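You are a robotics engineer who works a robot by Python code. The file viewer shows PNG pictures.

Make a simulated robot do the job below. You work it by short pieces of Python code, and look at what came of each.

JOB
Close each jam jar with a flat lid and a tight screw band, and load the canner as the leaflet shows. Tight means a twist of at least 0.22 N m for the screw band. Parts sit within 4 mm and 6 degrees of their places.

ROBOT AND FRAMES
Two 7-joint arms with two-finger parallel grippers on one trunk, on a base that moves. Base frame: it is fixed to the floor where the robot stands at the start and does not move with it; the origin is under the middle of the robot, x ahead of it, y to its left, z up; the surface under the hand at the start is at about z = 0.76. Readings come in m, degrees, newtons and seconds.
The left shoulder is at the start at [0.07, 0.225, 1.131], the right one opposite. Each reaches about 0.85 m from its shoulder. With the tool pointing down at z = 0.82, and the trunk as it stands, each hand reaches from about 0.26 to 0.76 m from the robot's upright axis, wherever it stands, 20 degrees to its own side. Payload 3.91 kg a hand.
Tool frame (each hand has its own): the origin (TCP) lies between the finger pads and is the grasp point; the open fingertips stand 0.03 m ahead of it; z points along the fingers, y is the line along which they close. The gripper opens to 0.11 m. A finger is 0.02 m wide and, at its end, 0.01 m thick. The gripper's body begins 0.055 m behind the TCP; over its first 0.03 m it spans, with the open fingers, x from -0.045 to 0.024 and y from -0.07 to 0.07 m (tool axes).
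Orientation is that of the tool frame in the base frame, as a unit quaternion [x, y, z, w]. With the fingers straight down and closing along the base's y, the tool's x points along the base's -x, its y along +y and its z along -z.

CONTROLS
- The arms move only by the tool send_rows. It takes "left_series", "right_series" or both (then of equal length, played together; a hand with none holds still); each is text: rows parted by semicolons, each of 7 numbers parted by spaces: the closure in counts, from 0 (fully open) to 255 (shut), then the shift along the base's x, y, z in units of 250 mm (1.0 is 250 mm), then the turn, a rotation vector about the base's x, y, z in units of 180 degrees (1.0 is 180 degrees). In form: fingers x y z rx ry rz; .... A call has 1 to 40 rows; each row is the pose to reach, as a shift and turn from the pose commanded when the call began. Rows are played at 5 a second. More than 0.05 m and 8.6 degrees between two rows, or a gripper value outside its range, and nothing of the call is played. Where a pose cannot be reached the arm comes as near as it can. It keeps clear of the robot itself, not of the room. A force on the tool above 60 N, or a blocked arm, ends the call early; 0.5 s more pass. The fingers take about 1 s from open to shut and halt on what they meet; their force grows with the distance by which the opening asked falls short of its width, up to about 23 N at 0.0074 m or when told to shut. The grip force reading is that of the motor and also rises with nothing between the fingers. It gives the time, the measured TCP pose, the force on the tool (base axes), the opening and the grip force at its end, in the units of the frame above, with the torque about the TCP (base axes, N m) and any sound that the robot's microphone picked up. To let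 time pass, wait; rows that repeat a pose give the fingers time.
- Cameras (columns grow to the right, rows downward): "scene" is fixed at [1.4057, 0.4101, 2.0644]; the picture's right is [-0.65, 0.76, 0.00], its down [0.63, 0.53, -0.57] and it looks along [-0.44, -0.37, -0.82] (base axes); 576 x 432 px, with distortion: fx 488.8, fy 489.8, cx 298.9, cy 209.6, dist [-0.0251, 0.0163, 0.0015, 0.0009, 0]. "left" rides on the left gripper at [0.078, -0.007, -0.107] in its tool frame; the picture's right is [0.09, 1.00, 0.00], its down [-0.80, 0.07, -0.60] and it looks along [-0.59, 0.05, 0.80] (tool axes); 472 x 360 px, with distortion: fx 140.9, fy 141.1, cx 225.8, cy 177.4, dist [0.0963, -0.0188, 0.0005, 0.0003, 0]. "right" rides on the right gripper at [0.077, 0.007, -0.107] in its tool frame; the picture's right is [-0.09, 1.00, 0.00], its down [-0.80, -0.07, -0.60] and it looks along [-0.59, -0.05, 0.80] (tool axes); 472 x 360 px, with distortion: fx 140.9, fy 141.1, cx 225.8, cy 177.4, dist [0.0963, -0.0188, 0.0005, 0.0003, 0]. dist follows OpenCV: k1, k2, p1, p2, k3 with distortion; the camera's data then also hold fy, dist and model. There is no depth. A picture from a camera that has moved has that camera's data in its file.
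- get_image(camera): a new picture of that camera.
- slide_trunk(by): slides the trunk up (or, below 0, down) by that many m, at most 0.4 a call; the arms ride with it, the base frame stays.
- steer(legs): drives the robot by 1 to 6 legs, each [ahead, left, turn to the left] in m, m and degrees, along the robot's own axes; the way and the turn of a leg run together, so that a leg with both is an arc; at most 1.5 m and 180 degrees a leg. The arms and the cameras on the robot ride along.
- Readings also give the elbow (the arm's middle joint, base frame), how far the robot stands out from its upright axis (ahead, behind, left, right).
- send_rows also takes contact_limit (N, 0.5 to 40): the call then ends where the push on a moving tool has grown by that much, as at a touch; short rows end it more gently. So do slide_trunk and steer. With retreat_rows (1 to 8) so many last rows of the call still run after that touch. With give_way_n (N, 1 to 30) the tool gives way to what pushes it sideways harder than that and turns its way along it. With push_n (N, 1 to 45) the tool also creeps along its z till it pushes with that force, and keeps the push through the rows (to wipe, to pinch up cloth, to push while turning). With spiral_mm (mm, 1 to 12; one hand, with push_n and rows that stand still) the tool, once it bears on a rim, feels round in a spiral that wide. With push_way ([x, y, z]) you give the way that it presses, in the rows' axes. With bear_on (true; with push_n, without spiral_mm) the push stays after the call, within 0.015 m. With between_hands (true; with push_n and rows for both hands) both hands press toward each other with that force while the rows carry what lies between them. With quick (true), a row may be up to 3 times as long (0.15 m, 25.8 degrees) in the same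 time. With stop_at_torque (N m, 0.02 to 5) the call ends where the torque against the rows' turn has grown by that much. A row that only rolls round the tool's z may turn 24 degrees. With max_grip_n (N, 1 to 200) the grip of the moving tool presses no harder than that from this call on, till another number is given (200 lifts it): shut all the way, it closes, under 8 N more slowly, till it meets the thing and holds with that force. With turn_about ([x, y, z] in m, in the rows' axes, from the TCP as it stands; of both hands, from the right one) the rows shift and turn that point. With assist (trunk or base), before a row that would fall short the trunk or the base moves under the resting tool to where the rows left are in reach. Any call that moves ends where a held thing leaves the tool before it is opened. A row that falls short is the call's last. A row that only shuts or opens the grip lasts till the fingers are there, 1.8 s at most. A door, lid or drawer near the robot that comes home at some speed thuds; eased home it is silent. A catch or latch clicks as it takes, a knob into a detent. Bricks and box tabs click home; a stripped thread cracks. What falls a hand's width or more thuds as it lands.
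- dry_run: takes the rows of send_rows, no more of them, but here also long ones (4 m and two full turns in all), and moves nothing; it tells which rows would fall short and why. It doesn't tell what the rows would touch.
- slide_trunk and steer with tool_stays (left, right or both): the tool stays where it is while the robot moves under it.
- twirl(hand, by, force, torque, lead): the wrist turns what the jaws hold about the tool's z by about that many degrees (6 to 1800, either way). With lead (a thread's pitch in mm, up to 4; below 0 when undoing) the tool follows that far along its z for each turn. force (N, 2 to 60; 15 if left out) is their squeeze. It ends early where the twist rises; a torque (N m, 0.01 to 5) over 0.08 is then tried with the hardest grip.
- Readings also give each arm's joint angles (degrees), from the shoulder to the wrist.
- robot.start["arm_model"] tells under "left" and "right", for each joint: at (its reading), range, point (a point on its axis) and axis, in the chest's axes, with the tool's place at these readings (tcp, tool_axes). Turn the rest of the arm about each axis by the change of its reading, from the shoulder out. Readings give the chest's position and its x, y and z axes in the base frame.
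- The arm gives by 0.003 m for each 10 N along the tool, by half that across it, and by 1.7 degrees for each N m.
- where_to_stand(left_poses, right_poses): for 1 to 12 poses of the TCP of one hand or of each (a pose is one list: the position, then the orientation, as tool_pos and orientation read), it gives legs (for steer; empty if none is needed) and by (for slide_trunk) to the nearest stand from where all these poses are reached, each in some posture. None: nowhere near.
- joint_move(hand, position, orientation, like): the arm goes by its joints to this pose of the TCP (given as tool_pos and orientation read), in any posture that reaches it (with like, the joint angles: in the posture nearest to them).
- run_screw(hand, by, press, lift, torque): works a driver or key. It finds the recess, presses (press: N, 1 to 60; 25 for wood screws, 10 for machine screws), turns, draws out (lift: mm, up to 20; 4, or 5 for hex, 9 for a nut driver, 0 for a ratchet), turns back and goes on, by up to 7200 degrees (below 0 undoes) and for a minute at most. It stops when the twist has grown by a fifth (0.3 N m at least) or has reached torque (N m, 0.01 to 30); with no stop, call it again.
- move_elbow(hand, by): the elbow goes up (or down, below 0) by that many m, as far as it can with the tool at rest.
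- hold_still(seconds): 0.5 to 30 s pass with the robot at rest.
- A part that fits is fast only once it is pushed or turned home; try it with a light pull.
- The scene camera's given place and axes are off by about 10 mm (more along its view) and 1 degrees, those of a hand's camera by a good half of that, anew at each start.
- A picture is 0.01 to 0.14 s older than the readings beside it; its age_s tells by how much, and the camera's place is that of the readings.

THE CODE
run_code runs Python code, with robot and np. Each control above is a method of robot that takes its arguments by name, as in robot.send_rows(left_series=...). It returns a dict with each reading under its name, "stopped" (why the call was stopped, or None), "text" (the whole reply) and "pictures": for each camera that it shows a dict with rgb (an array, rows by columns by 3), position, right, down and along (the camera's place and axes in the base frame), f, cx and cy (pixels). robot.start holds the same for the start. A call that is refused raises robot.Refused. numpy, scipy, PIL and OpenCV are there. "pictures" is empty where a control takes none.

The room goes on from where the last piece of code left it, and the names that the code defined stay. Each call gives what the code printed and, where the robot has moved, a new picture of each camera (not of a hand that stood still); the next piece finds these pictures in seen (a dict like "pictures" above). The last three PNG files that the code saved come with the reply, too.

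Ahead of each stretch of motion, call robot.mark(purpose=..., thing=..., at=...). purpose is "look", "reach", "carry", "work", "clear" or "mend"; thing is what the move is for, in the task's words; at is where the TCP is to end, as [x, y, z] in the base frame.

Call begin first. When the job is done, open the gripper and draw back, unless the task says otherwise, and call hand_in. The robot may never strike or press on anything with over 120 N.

Request:
begin()

```text
The code runs in /workdir/runs/start0.
time: 0.0
left_tool_pos: [0.5023, 0.096, 1.1301]
left_orientation: [0.0, 1.0, 0.002, -0.001]
left_wrist_force: [-0.1, 0.2, 1.2]
left_ft_torque: [-0.01, 0.04, -0.01]
left_width: 0.1101
left_gripper_force: 0.1
left_joint angles: [144.5, 11.7, -125.4, 80.1, -83.7, 55.0, 144.0]
left_elbow: [0.2515, 0.2726, 1.3641]
right_tool_pos: [0.3618, -0.2566, 1.1077]
right_orientation: [0.001, 1.0, 0.0, -0.001]
right_wrist_force: [0.2, -0.6, 0.1]
right_ft_torque: [0.0, 0.04, -0.01]
right_width: 0.1102
right_gripper_force: 0.1
right_joint angles: [-3.9, 138.1, 34.8, 121.7, -79.0, 53.2, 144.7]
right_elbow: [0.1038, -0.4144, 1.3604]
trunk travel left (down, up): [-0.626, 0.314]
robot x, y, heading: [0.0004, 0.0027, 0.2]
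stands out: [0.554, 0.265, 0.346, 0.496]
chest position: [0.0042, -0.0013, 1.1312]
chest axes: [[1.0, 0.0, -0.0034], [0.0, 1.0, 0.0009], [0.0034, -0.0009, 1.0]]
at 0 s; pictures: scene, right, left
```

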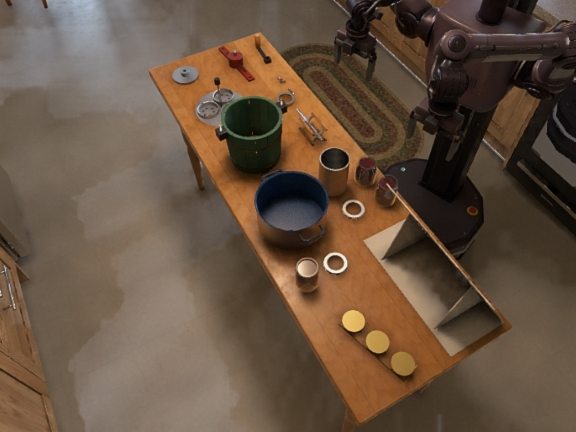

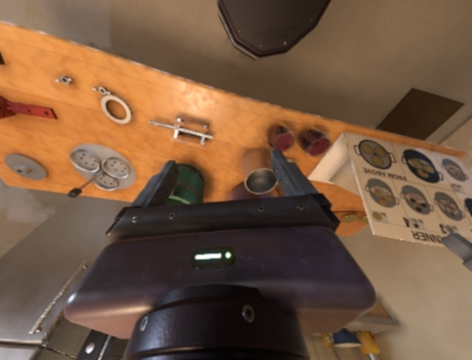

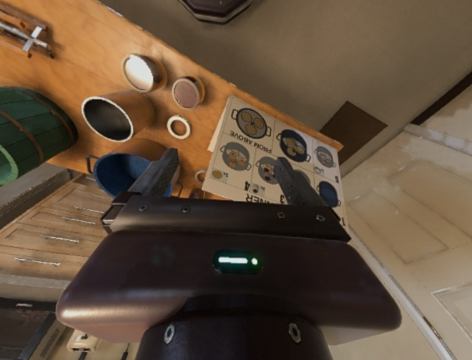

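```python
import cv2, numpy as np
from PIL import Image
print(robot.start.keys())
P=robot.start['pictures']
for k,v in P.items():
    print(k,{a:b for a,b in v.items() if a!='rgb'})
print(robot.start['arm_model'])
def save(img,name,box=None,s=3,rot=0):
    if box is not None:
        img=img[box[1]:box[3],box[0]:box[2]]
    im=cv2.resize(img,None,fx=s,fy=s,interpolation=cv2.INTER_CUBIC)
    if rot: im=np.rot90(im,rot)
    Image.fromarray(np.ascontiguousarray(im)).save(name)
save(P['scene']['rgb'],'a.png',(130,20,530,420),3)
save(P['left']['rgb'],'b.png',(190,80,360,220),7,2)
save(P['right']['rgb'],'c.png',(300,110,472,260),7,2)
```

```text
dict_keys(['stopped', 'text', 'time', 'left_tool_pos', 'left_orientation', 'left_wrist_force', 'left_ft_torque', 'left_width', 'left_gripper_force', 'left_joint angles', 'left_elbow', 'right_tool_pos', 'right_orientation', 'right_wrist_force', 'right_ft_torque', 'right_width', 'right_gripper_force', 'right_joint angles', 'right_elbow', 'trunk travel left (down, up)', 'robot x, y, heading', 'stands out', 'chest position', 'chest axes', 'pictures', 'arm_model'])
scene {'position': array([1.4057, 0.4101, 2.0644]), 'right': array([-0.6455,  0.7638,  0.    ]), 'down': array([ 0.6255,  0.5286, -0.5739]), 'along': array([-0.4383, -0.3704, -0.819 ]), 'f': 488.8, 'cx': 298.9, 'cy': 209.6, 'fy': 489.8, 'dist': array([-0.0251,  0.0163,  0.0015,  0.0009,  0.    ]), 'model': 'radial', 'age_s': 0.061}
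right {'position': array([ 0.2847, -0.2491,  1.2142]), 'right': array([8.91e-02, 9.96e-01, 5.00e-04]), 'down': array([ 0.802, -0.072,  0.593]), 'along': array([ 0.5906, -0.0525, -0.8052]), 'f': 140.9, 'cx': 225.8, 'cy': 177.4, 'fy': 141.1, 'dist': array([ 0.0963, -0.0188,  0.0005,  0.0003,  0.    ]), 'model': 'radial', 'age_s': 0.017}
left {'position': array([0.4232, 0.091 , 1.2373]), 'right': array([-8.790e-02,  9.961e-01,  1.000e-04]), 'down': array([0.8019, 0.0708, 0.5932]), 'along': array([ 0.5909,  0.0522, -0.8051]), 'f': 140.9, 'cx': 225.8, 'cy': 177.4, 'fy': 141.1, 'dist': array([ 0.0963, -0.0188,  0.0005,  0.0003,  0.    ]), 'model': 'radial', 'age_s': 0.043}
{'left': {'at': [144.5, 11.66, -125.36, 80.05, -83.72, 54.98, 144.03], 'range': [[-66.0, 170.0], [-23.0, 147.0], [-147.0, 147.0], [2.0, 144.0], [-84.0, 84.0], [-115.0, 115.0], [-172.0, 172.0]], 'point': [[0.0662, 0.156, 0.0003], [0.0662, 0.226, 0.0002], [0.1171, 0.2443, 0.0721], [0.2473, 0.2709, 0.2359], [0.4437, 0.0633, 0.2358], [0.4937, 0.0994, 0.193], [0.494, 0.0993, 0.138]], 'axis': [[0.0, -1.0, 0.0009], [-0.816, 0.0005, 0.578], [-0.5661, -0.2028, -0.799], [0.5979, 0.5662, -0.5673], [-0.4596, -0.3377, -0.8214], [-0.5873, 0.8093, -0.0042], [-0.0059, 0.0009, 1.0]], 'slides': [False, False, False, False, False, False, False], 'tcp': [0.4948, 0.0992, 0.003], 'tool_axes': [[-1.0, 0.0001, -0.0059], [0.0001, 1.0, -0.0009], [0.0059, -0.0009, -1.0]]}, 'right': {'at': [-3.91, 138.09, 34.83, 121.67, -79.02, 53.2, 144.73], 'range': [[-66.0, 170.0], [-23.0, 147.0], [-147.0, 147.0], [2.0, 144.0], [-84.0, 84.0], [-115.0, 115.0], [-172.0, 172.0]], 'point': [[0.0662, -0.154, 0.0006], [0.0662, -0.224, 0.0006], [0.0705, -0.284, 0.0675], [0.0975, -0.4157, 0.2301], [0.3047, -0.2195, 0.2144], [0.3539, -0.2544, 0.1698], [0.3542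, -0.2545, 0.1148]], 'axis': [[0.0, -1.0, 0.0009], [-0.9979, 0.0001, 0.0648], [0.0482, -0.6672, 0.7433], [-0.5344, 0.6114, 0.5836], [0.4841, -0.3446, 0.8043], [0.5784, 0.8158, 0.0014], [0.0058, -0.0024, -1.0]], 'slides': [False, False, False, False, False, False, False], 'tcp': [0.355, -0.2548, -0.0202], 'tool_axes': [[-1.0, 0.0011, -0.0058], [0.0011, 1.0, -0.0024], [0.0058, -0.0024, -1.0]]}}
at 0 s; pictures: a.png, b.png, c.png
```

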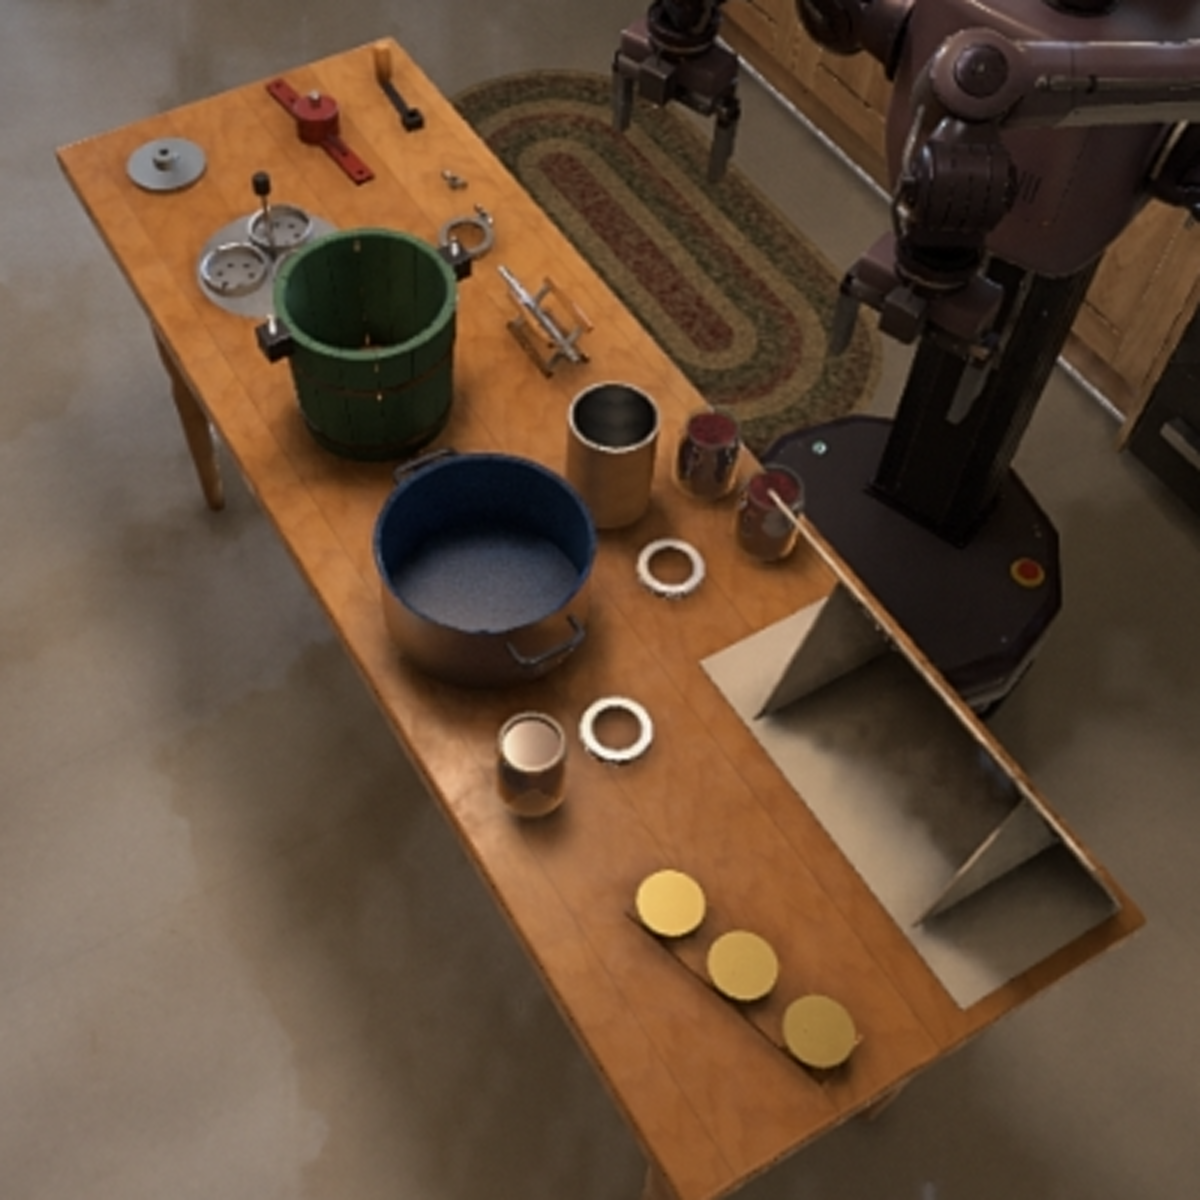

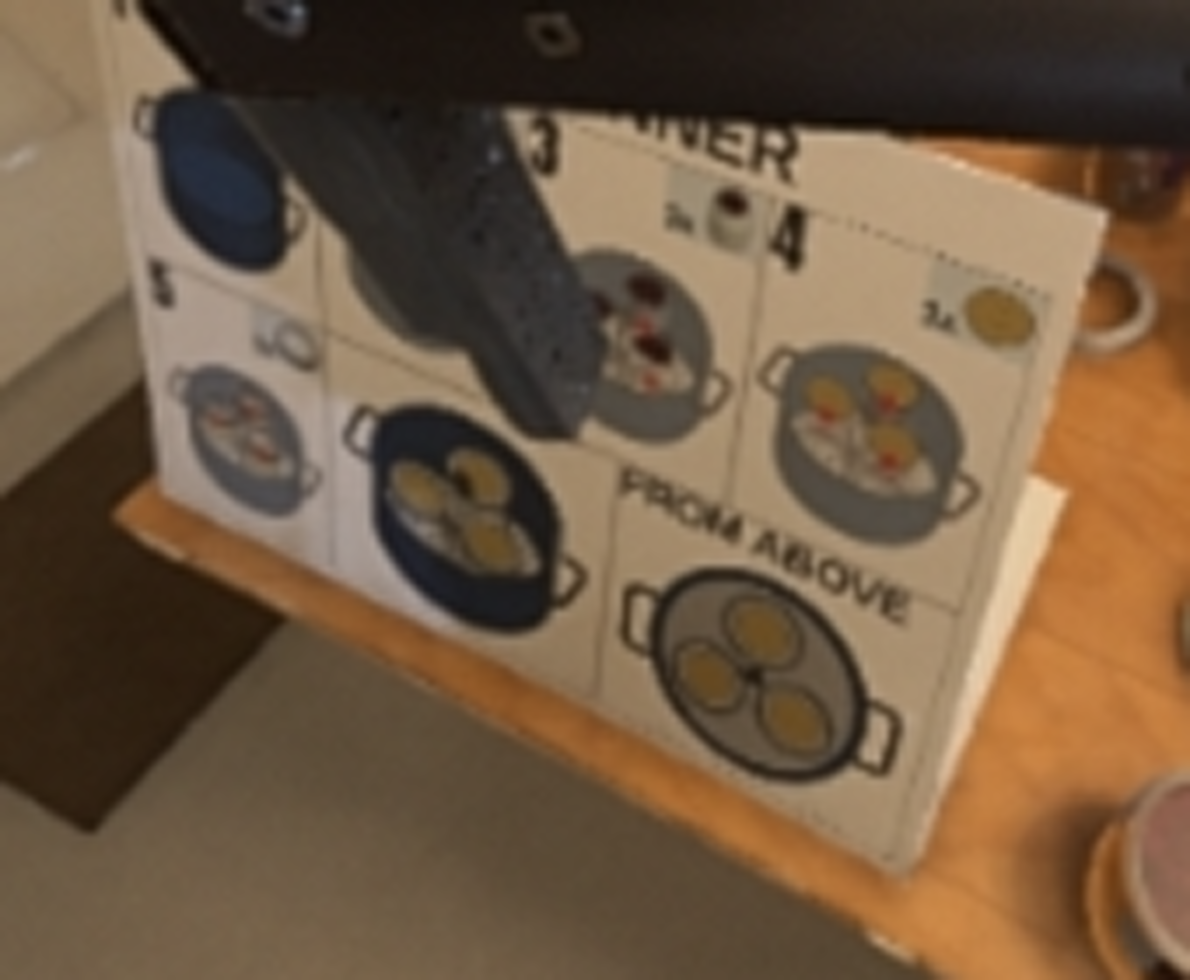

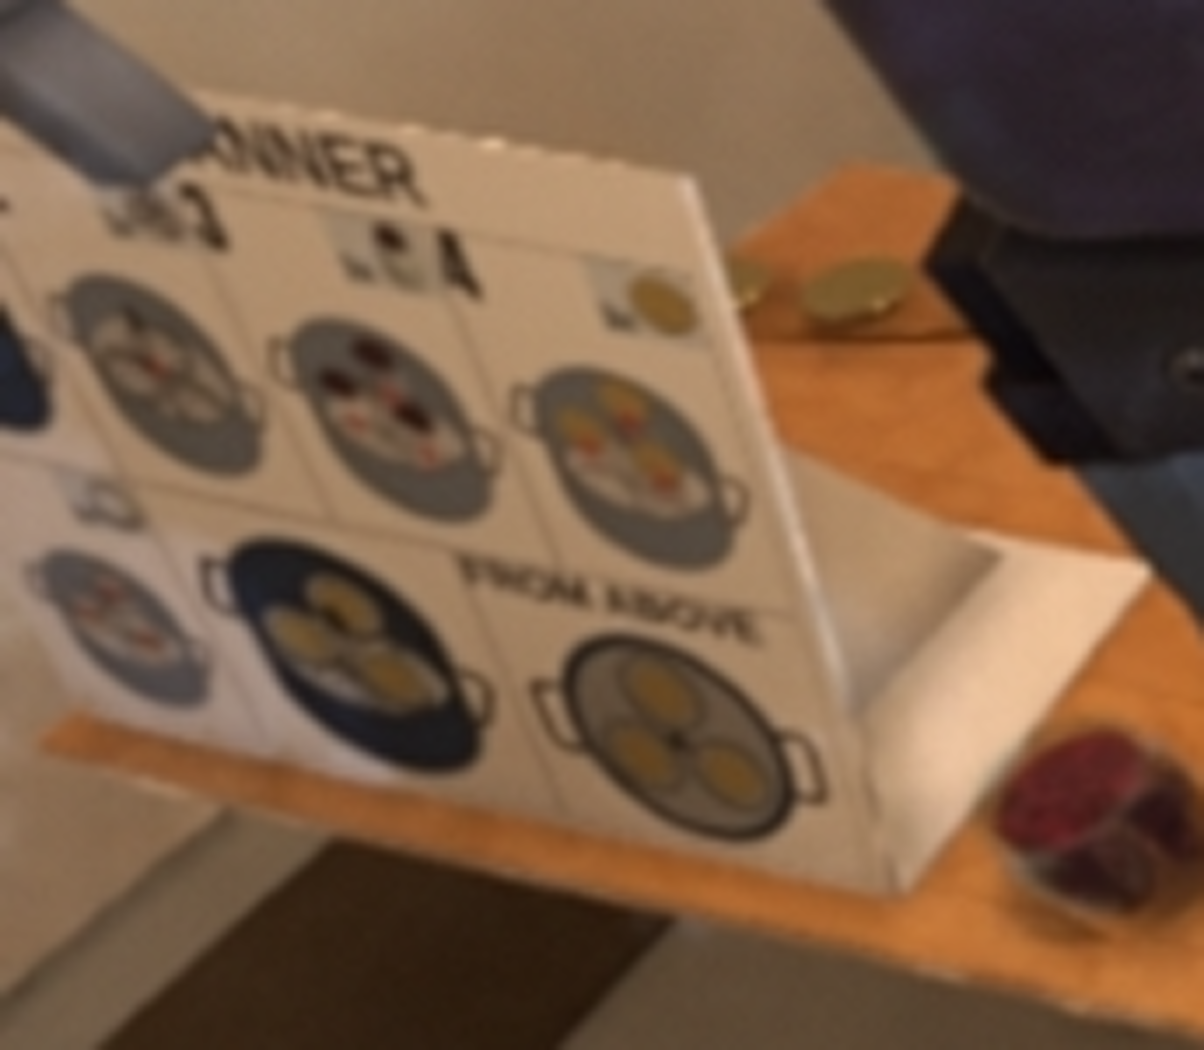

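```python
from scipy.spatial.transform import Rotation as Rot
def K(c): return np.array([[c['f'],0,c['cx']],[0,c['fy'],c['cy']],[0,0,1.]])
def RM(c): return np.array([c['right'],c['down'],c['along']])
def proj(c,X):
    X=np.atleast_2d(np.asarray(X,float))
    p=(X-c['position'])@RM(c).T
    x=p[:,0]/p[:,2]; y=p[:,1]/p[:,2]
    k1,k2,p1,p2,k3=c['dist']
    r2=x*x+y*y
    g=1+k1*r2+k2*r2*r2+k3*r2**3
    xd=x*g+2*p1*x*y+p2*(r2+2*x*x); yd=y*g+p1*(r2+2*y*y)+2*p2*x*y
    uv=np.stack([c['f']*xd+c['cx'],c['fy']*yd+c['cy']],1)
    uv[(p[:,2]<=0.005)|(r2>5.0)]=-1e4
    return uv
def ray(c,uv):
    uv=np.atleast_2d(np.asarray(uv,float))
    n=cv2.undistortPointsIter(uv.reshape(-1,1,2),K(c),np.asarray(c['dist'],float),None,None,(3,100,1e-9)).reshape(-1,2)
    d=np.c_[n,np.ones(len(n))]@RM(c)
    return d/np.linalg.norm(d,axis=1,keepdims=True)
def onz(c,uv,z):
    d=ray(c,uv); t=(z-c['position'][2])/d[:,2]
    return c['position']+d*t[:,None]
def tri(obs):
    A=np.zeros((3,3));b=np.zeros(3)
    for c,uv in obs:
        d=ray(c,uv)[0];M=np.eye(3)-np.outer(d,d);A+=M;b+=M@c['position']
    X=np.linalg.solve(A,b)
    return X,[np.round(proj(c,X)[0]-np.array(uv),1) for c,uv in obs]
def ortho(c,z,xr,yr,res=0.001,grid=0.05):
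    # up = +x, left = +y
    xs=np.arange(xr[1],xr[0],-res); ys=np.arange(yr[1],yr[0],-res)
    XX,YY=np.meshgrid(xs,ys,indexing='ij')
    uv=proj(c,np.c_[XX.ravel(),YY.ravel(),np.full(XX.size,z)]).astype(np.float32)
    im=cv2.remap(c['rgb'],uv[:,0].reshape(XX.shape),uv[:,1].reshape(XX.shape),cv2.INTER_CUBIC).copy()
    if grid:
        ov=im.copy()
        for x in np.arange(np.ceil(xr[0]/grid)*grid,xr[1],grid):
            r=int(round((xr[1]-x)/res)); cv2.line(ov,(0,r),(im.shape[1],r),(0,255,255),1); cv2.putText(im,'%.2f'%x,(2,r-2),0,0.45,(255,255,255),1);cv2.putText(ov,'%.2f'%x,(2,r-2),0,0.45,(255,255,255),1)
        for y in np.arange(np.ceil(yr[0]/grid)*grid,yr[1],grid):
            r=int(round((yr[1]-y)/res)); cv2.line(ov,(r,0),(r,im.shape[0]),(0,255,255),1); cv2.putText(im,'%.2f'%y,(r+2,12),0,0.45,(255,255,255),1);cv2.putText(ov,'%.2f'%y,(r+2,12),0,0.45,(255,255,255),1)
        im=cv2.addWeighted(im,0.75,ov,0.25,0)
    return im
def sv(im,n): Image.fromarray(np.ascontiguousarray(im)).save(n)
S0,L0,R0=P['scene'],P['left'],P['right']
a=robot.get_image(camera='scene'); print(a['text'])
a=a['pictures']['scene']
print(np.abs(a['rgb'].astype(int)-S0['rgb']).mean())
sv(ortho(S0,0.76,(0.2,1.0),(-0.95,0.8),0.00125,0.1),'a.png')
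save(R0['rgb'],'b.png',(0,60,240,220),6,2)
save(L0['rgb'],'c.png',(60,40,240,220),6,2)
```

```text
taken
0.7974269118655692
at 0 s; pictures: a.png, b.png, c.png
```

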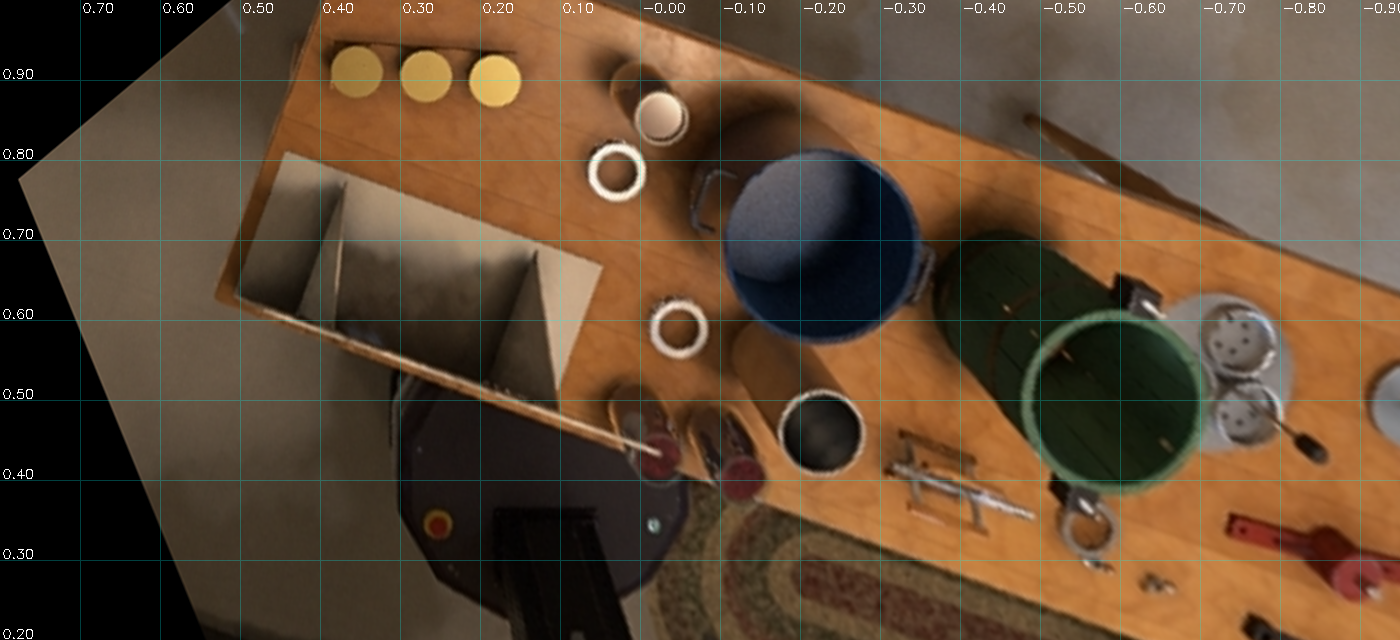

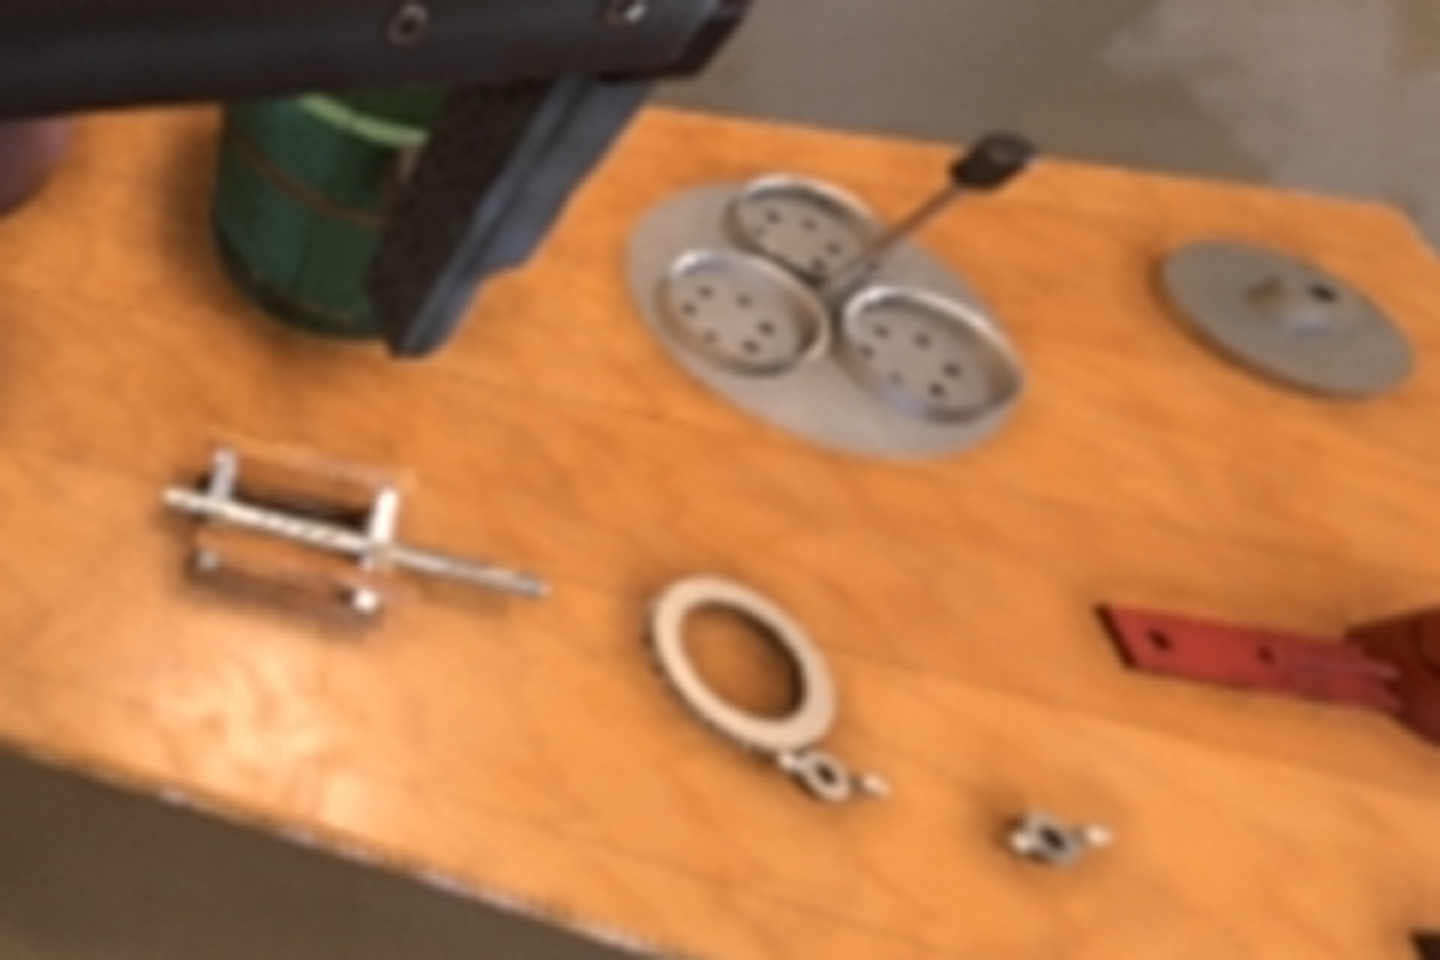

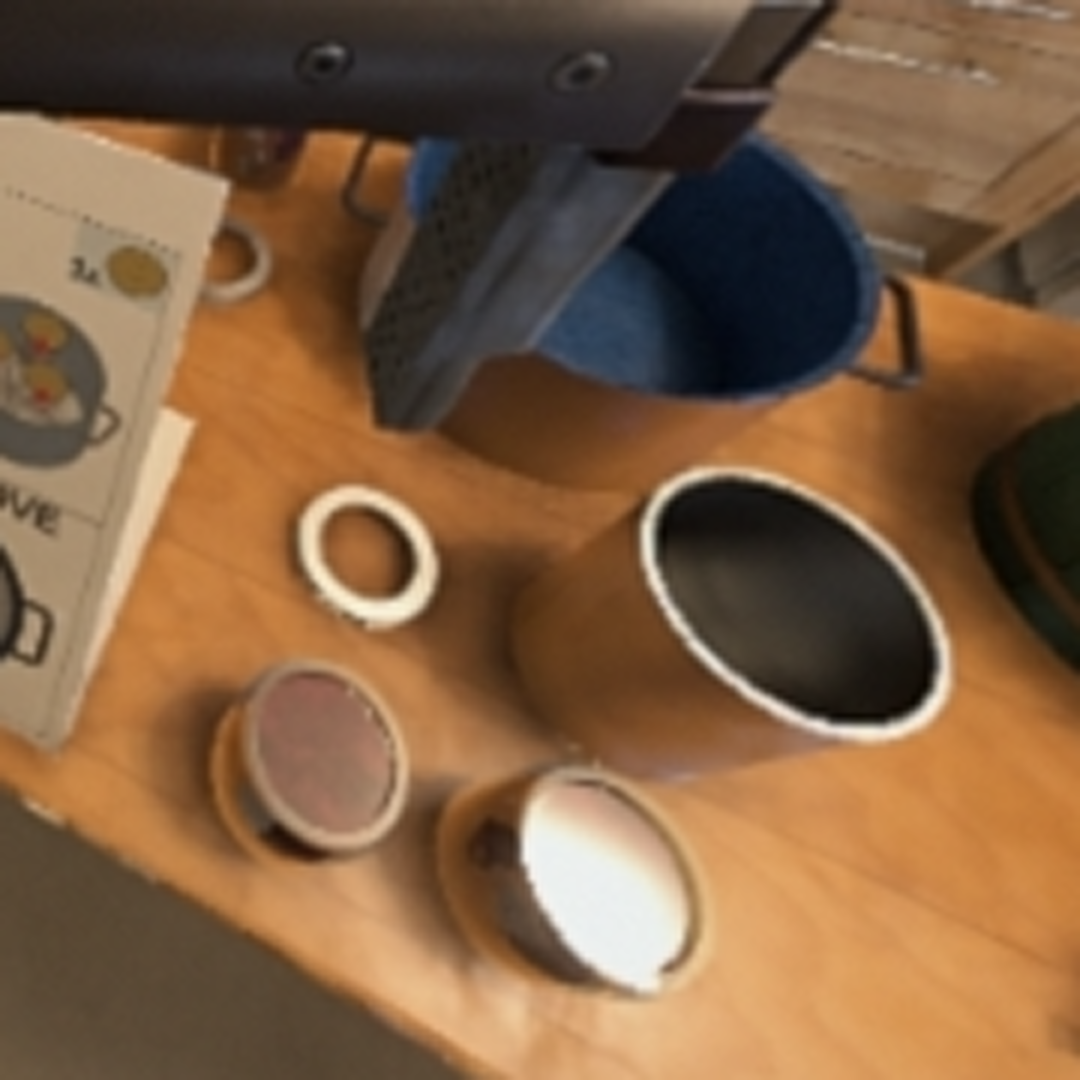

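```python
def avgpic(cam,n=8):
    ps=[robot.get_image(camera=cam)['pictures'][cam] for i in range(n)]
    c=dict(ps[0]); c['rgb']=np.clip(np.mean([p['rgb'].astype(float) for p in ps],0)+.5,0,255).astype(np.uint8); return c
S0=avgpic('scene');L0=avgpic('left');R0=avgpic('right')
def zoom(c,box,s=8,rot=0,gam=1.0,step=10,pts=None):
    img=c['rgb'][box[1]:box[3],box[0]:box[2]]
    img=(255*(img/255.)**gam).astype(np.uint8)
    im=cv2.resize(img,None,fx=s,fy=s,interpolation=cv2.INTER_CUBIC)
    for u in range((box[0]+step-1)//step*step,box[2],step):
        x=int((u-box[0]+.5)*s); cv2.line(im,(x,0),(x,8),(0,255,255),1); cv2.putText(im,str(u),(x+2,20),0,0.4,(0,255,255),1)
    for v in range((box[1]+step-1)//step*step,box[3],step):
        y=int((v-box[1]+.5)*s); cv2.line(im,(0,y),(8,y),(0,255,255),1); cv2.putText(im,str(v),(10,y+4),0,0.4,(0,255,255),1)
    if pts is not None:
        for p in proj(c,np.vstack(pts)):
            cv2.circle(im,(int((p[0]-box[0]+.5)*s),int((p[1]-box[1]+.5)*s)),1,(0,255,0),-1)
    return im
sv(zoom(S0,(325,295,435,395),10,gam=0.8),'a.png')
sv(zoom(S0,(245,135,415,305),7,gam=0.8),'b.png')
sv(zoom(R0,(220,110,380,240),8,gam=0.8),'c.png')
```

```text
at 0 s; pictures: a.png, b.png, c.png
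```

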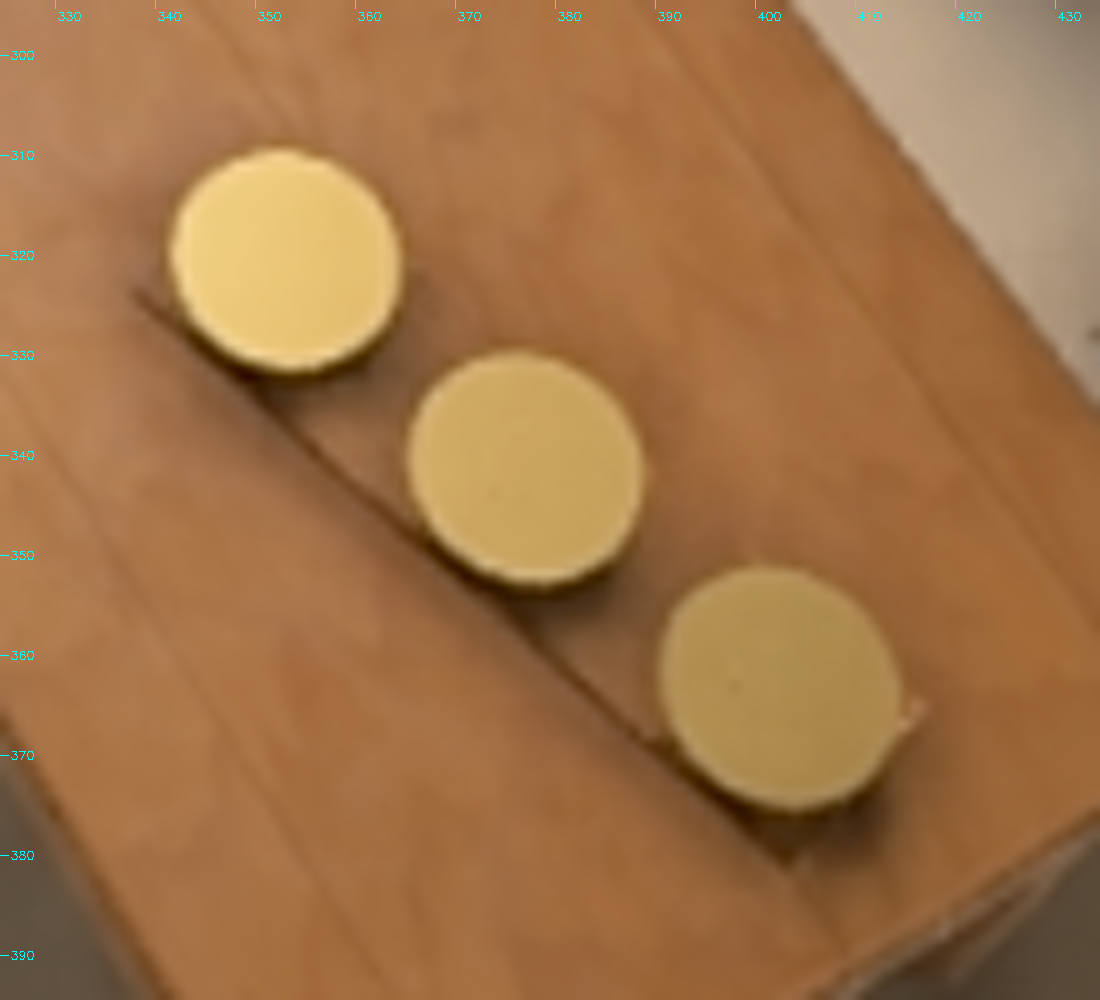

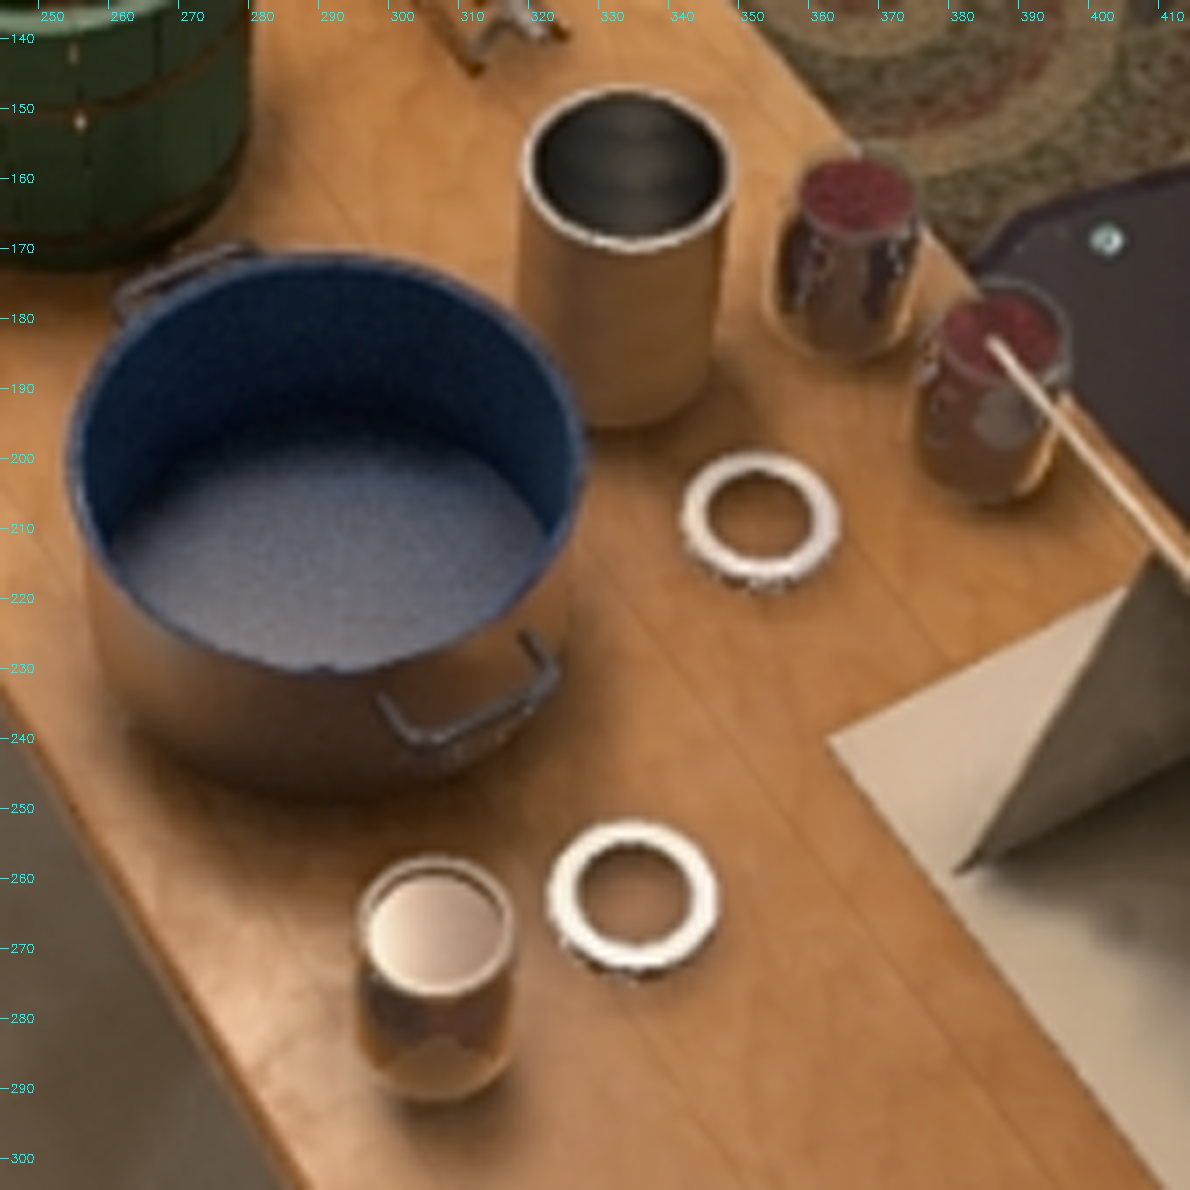

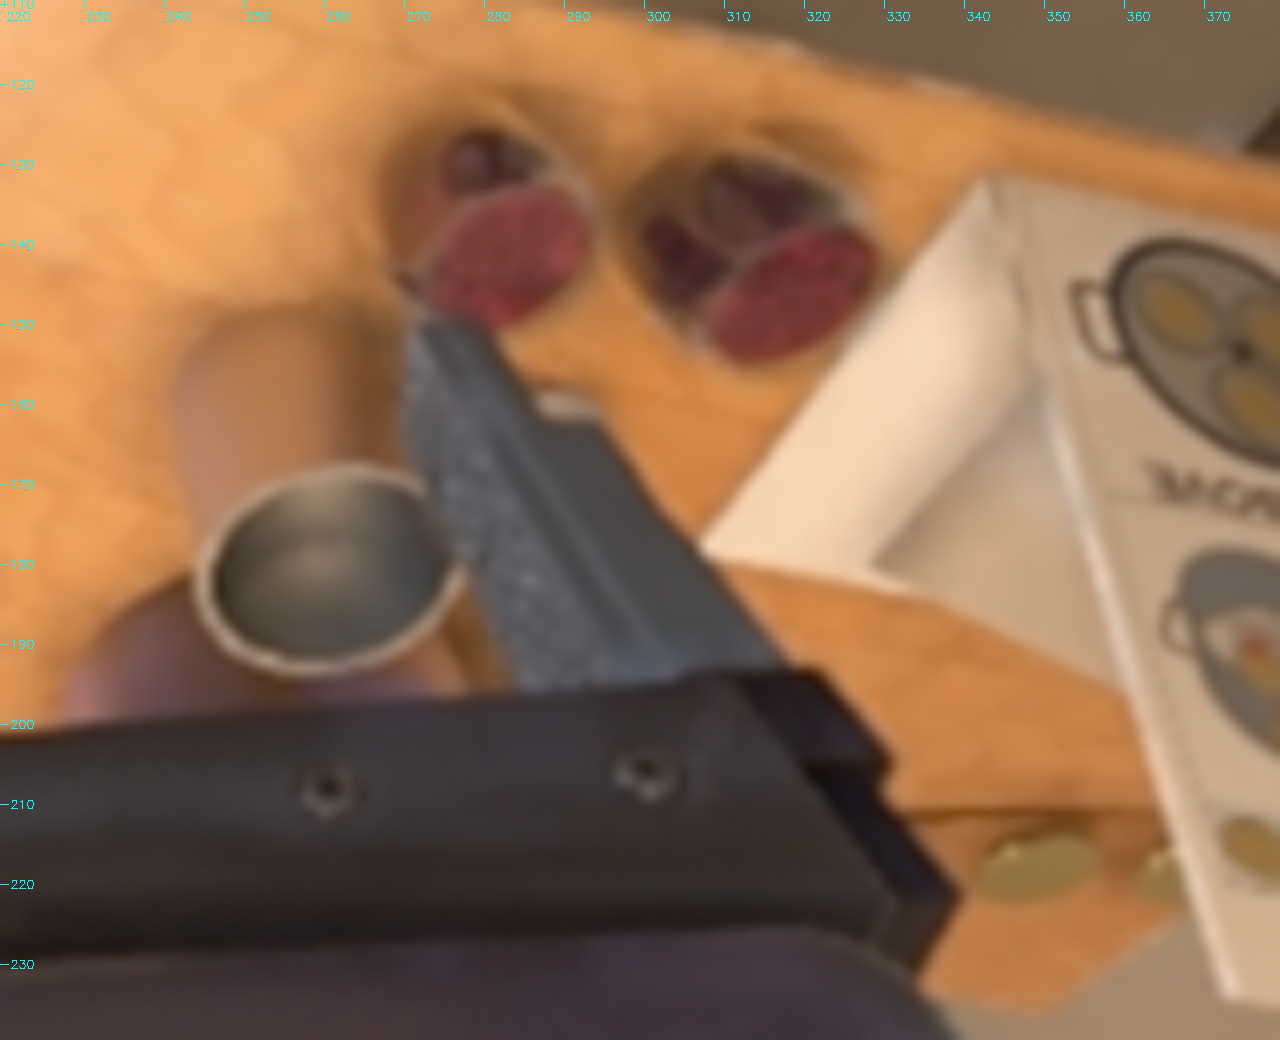

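```python
sv(zoom(S0,(145,25,335,155),7,gam=0.8),'a.png')
sv(zoom(R0,(0,60,220,210),6,gam=0.9),'b.png')
sv(zoom(L0,(70,45,250,210),7,gam=0.8),'c.png')
```

```text
at 0 s; pictures: a.png, b.png, c.png
```

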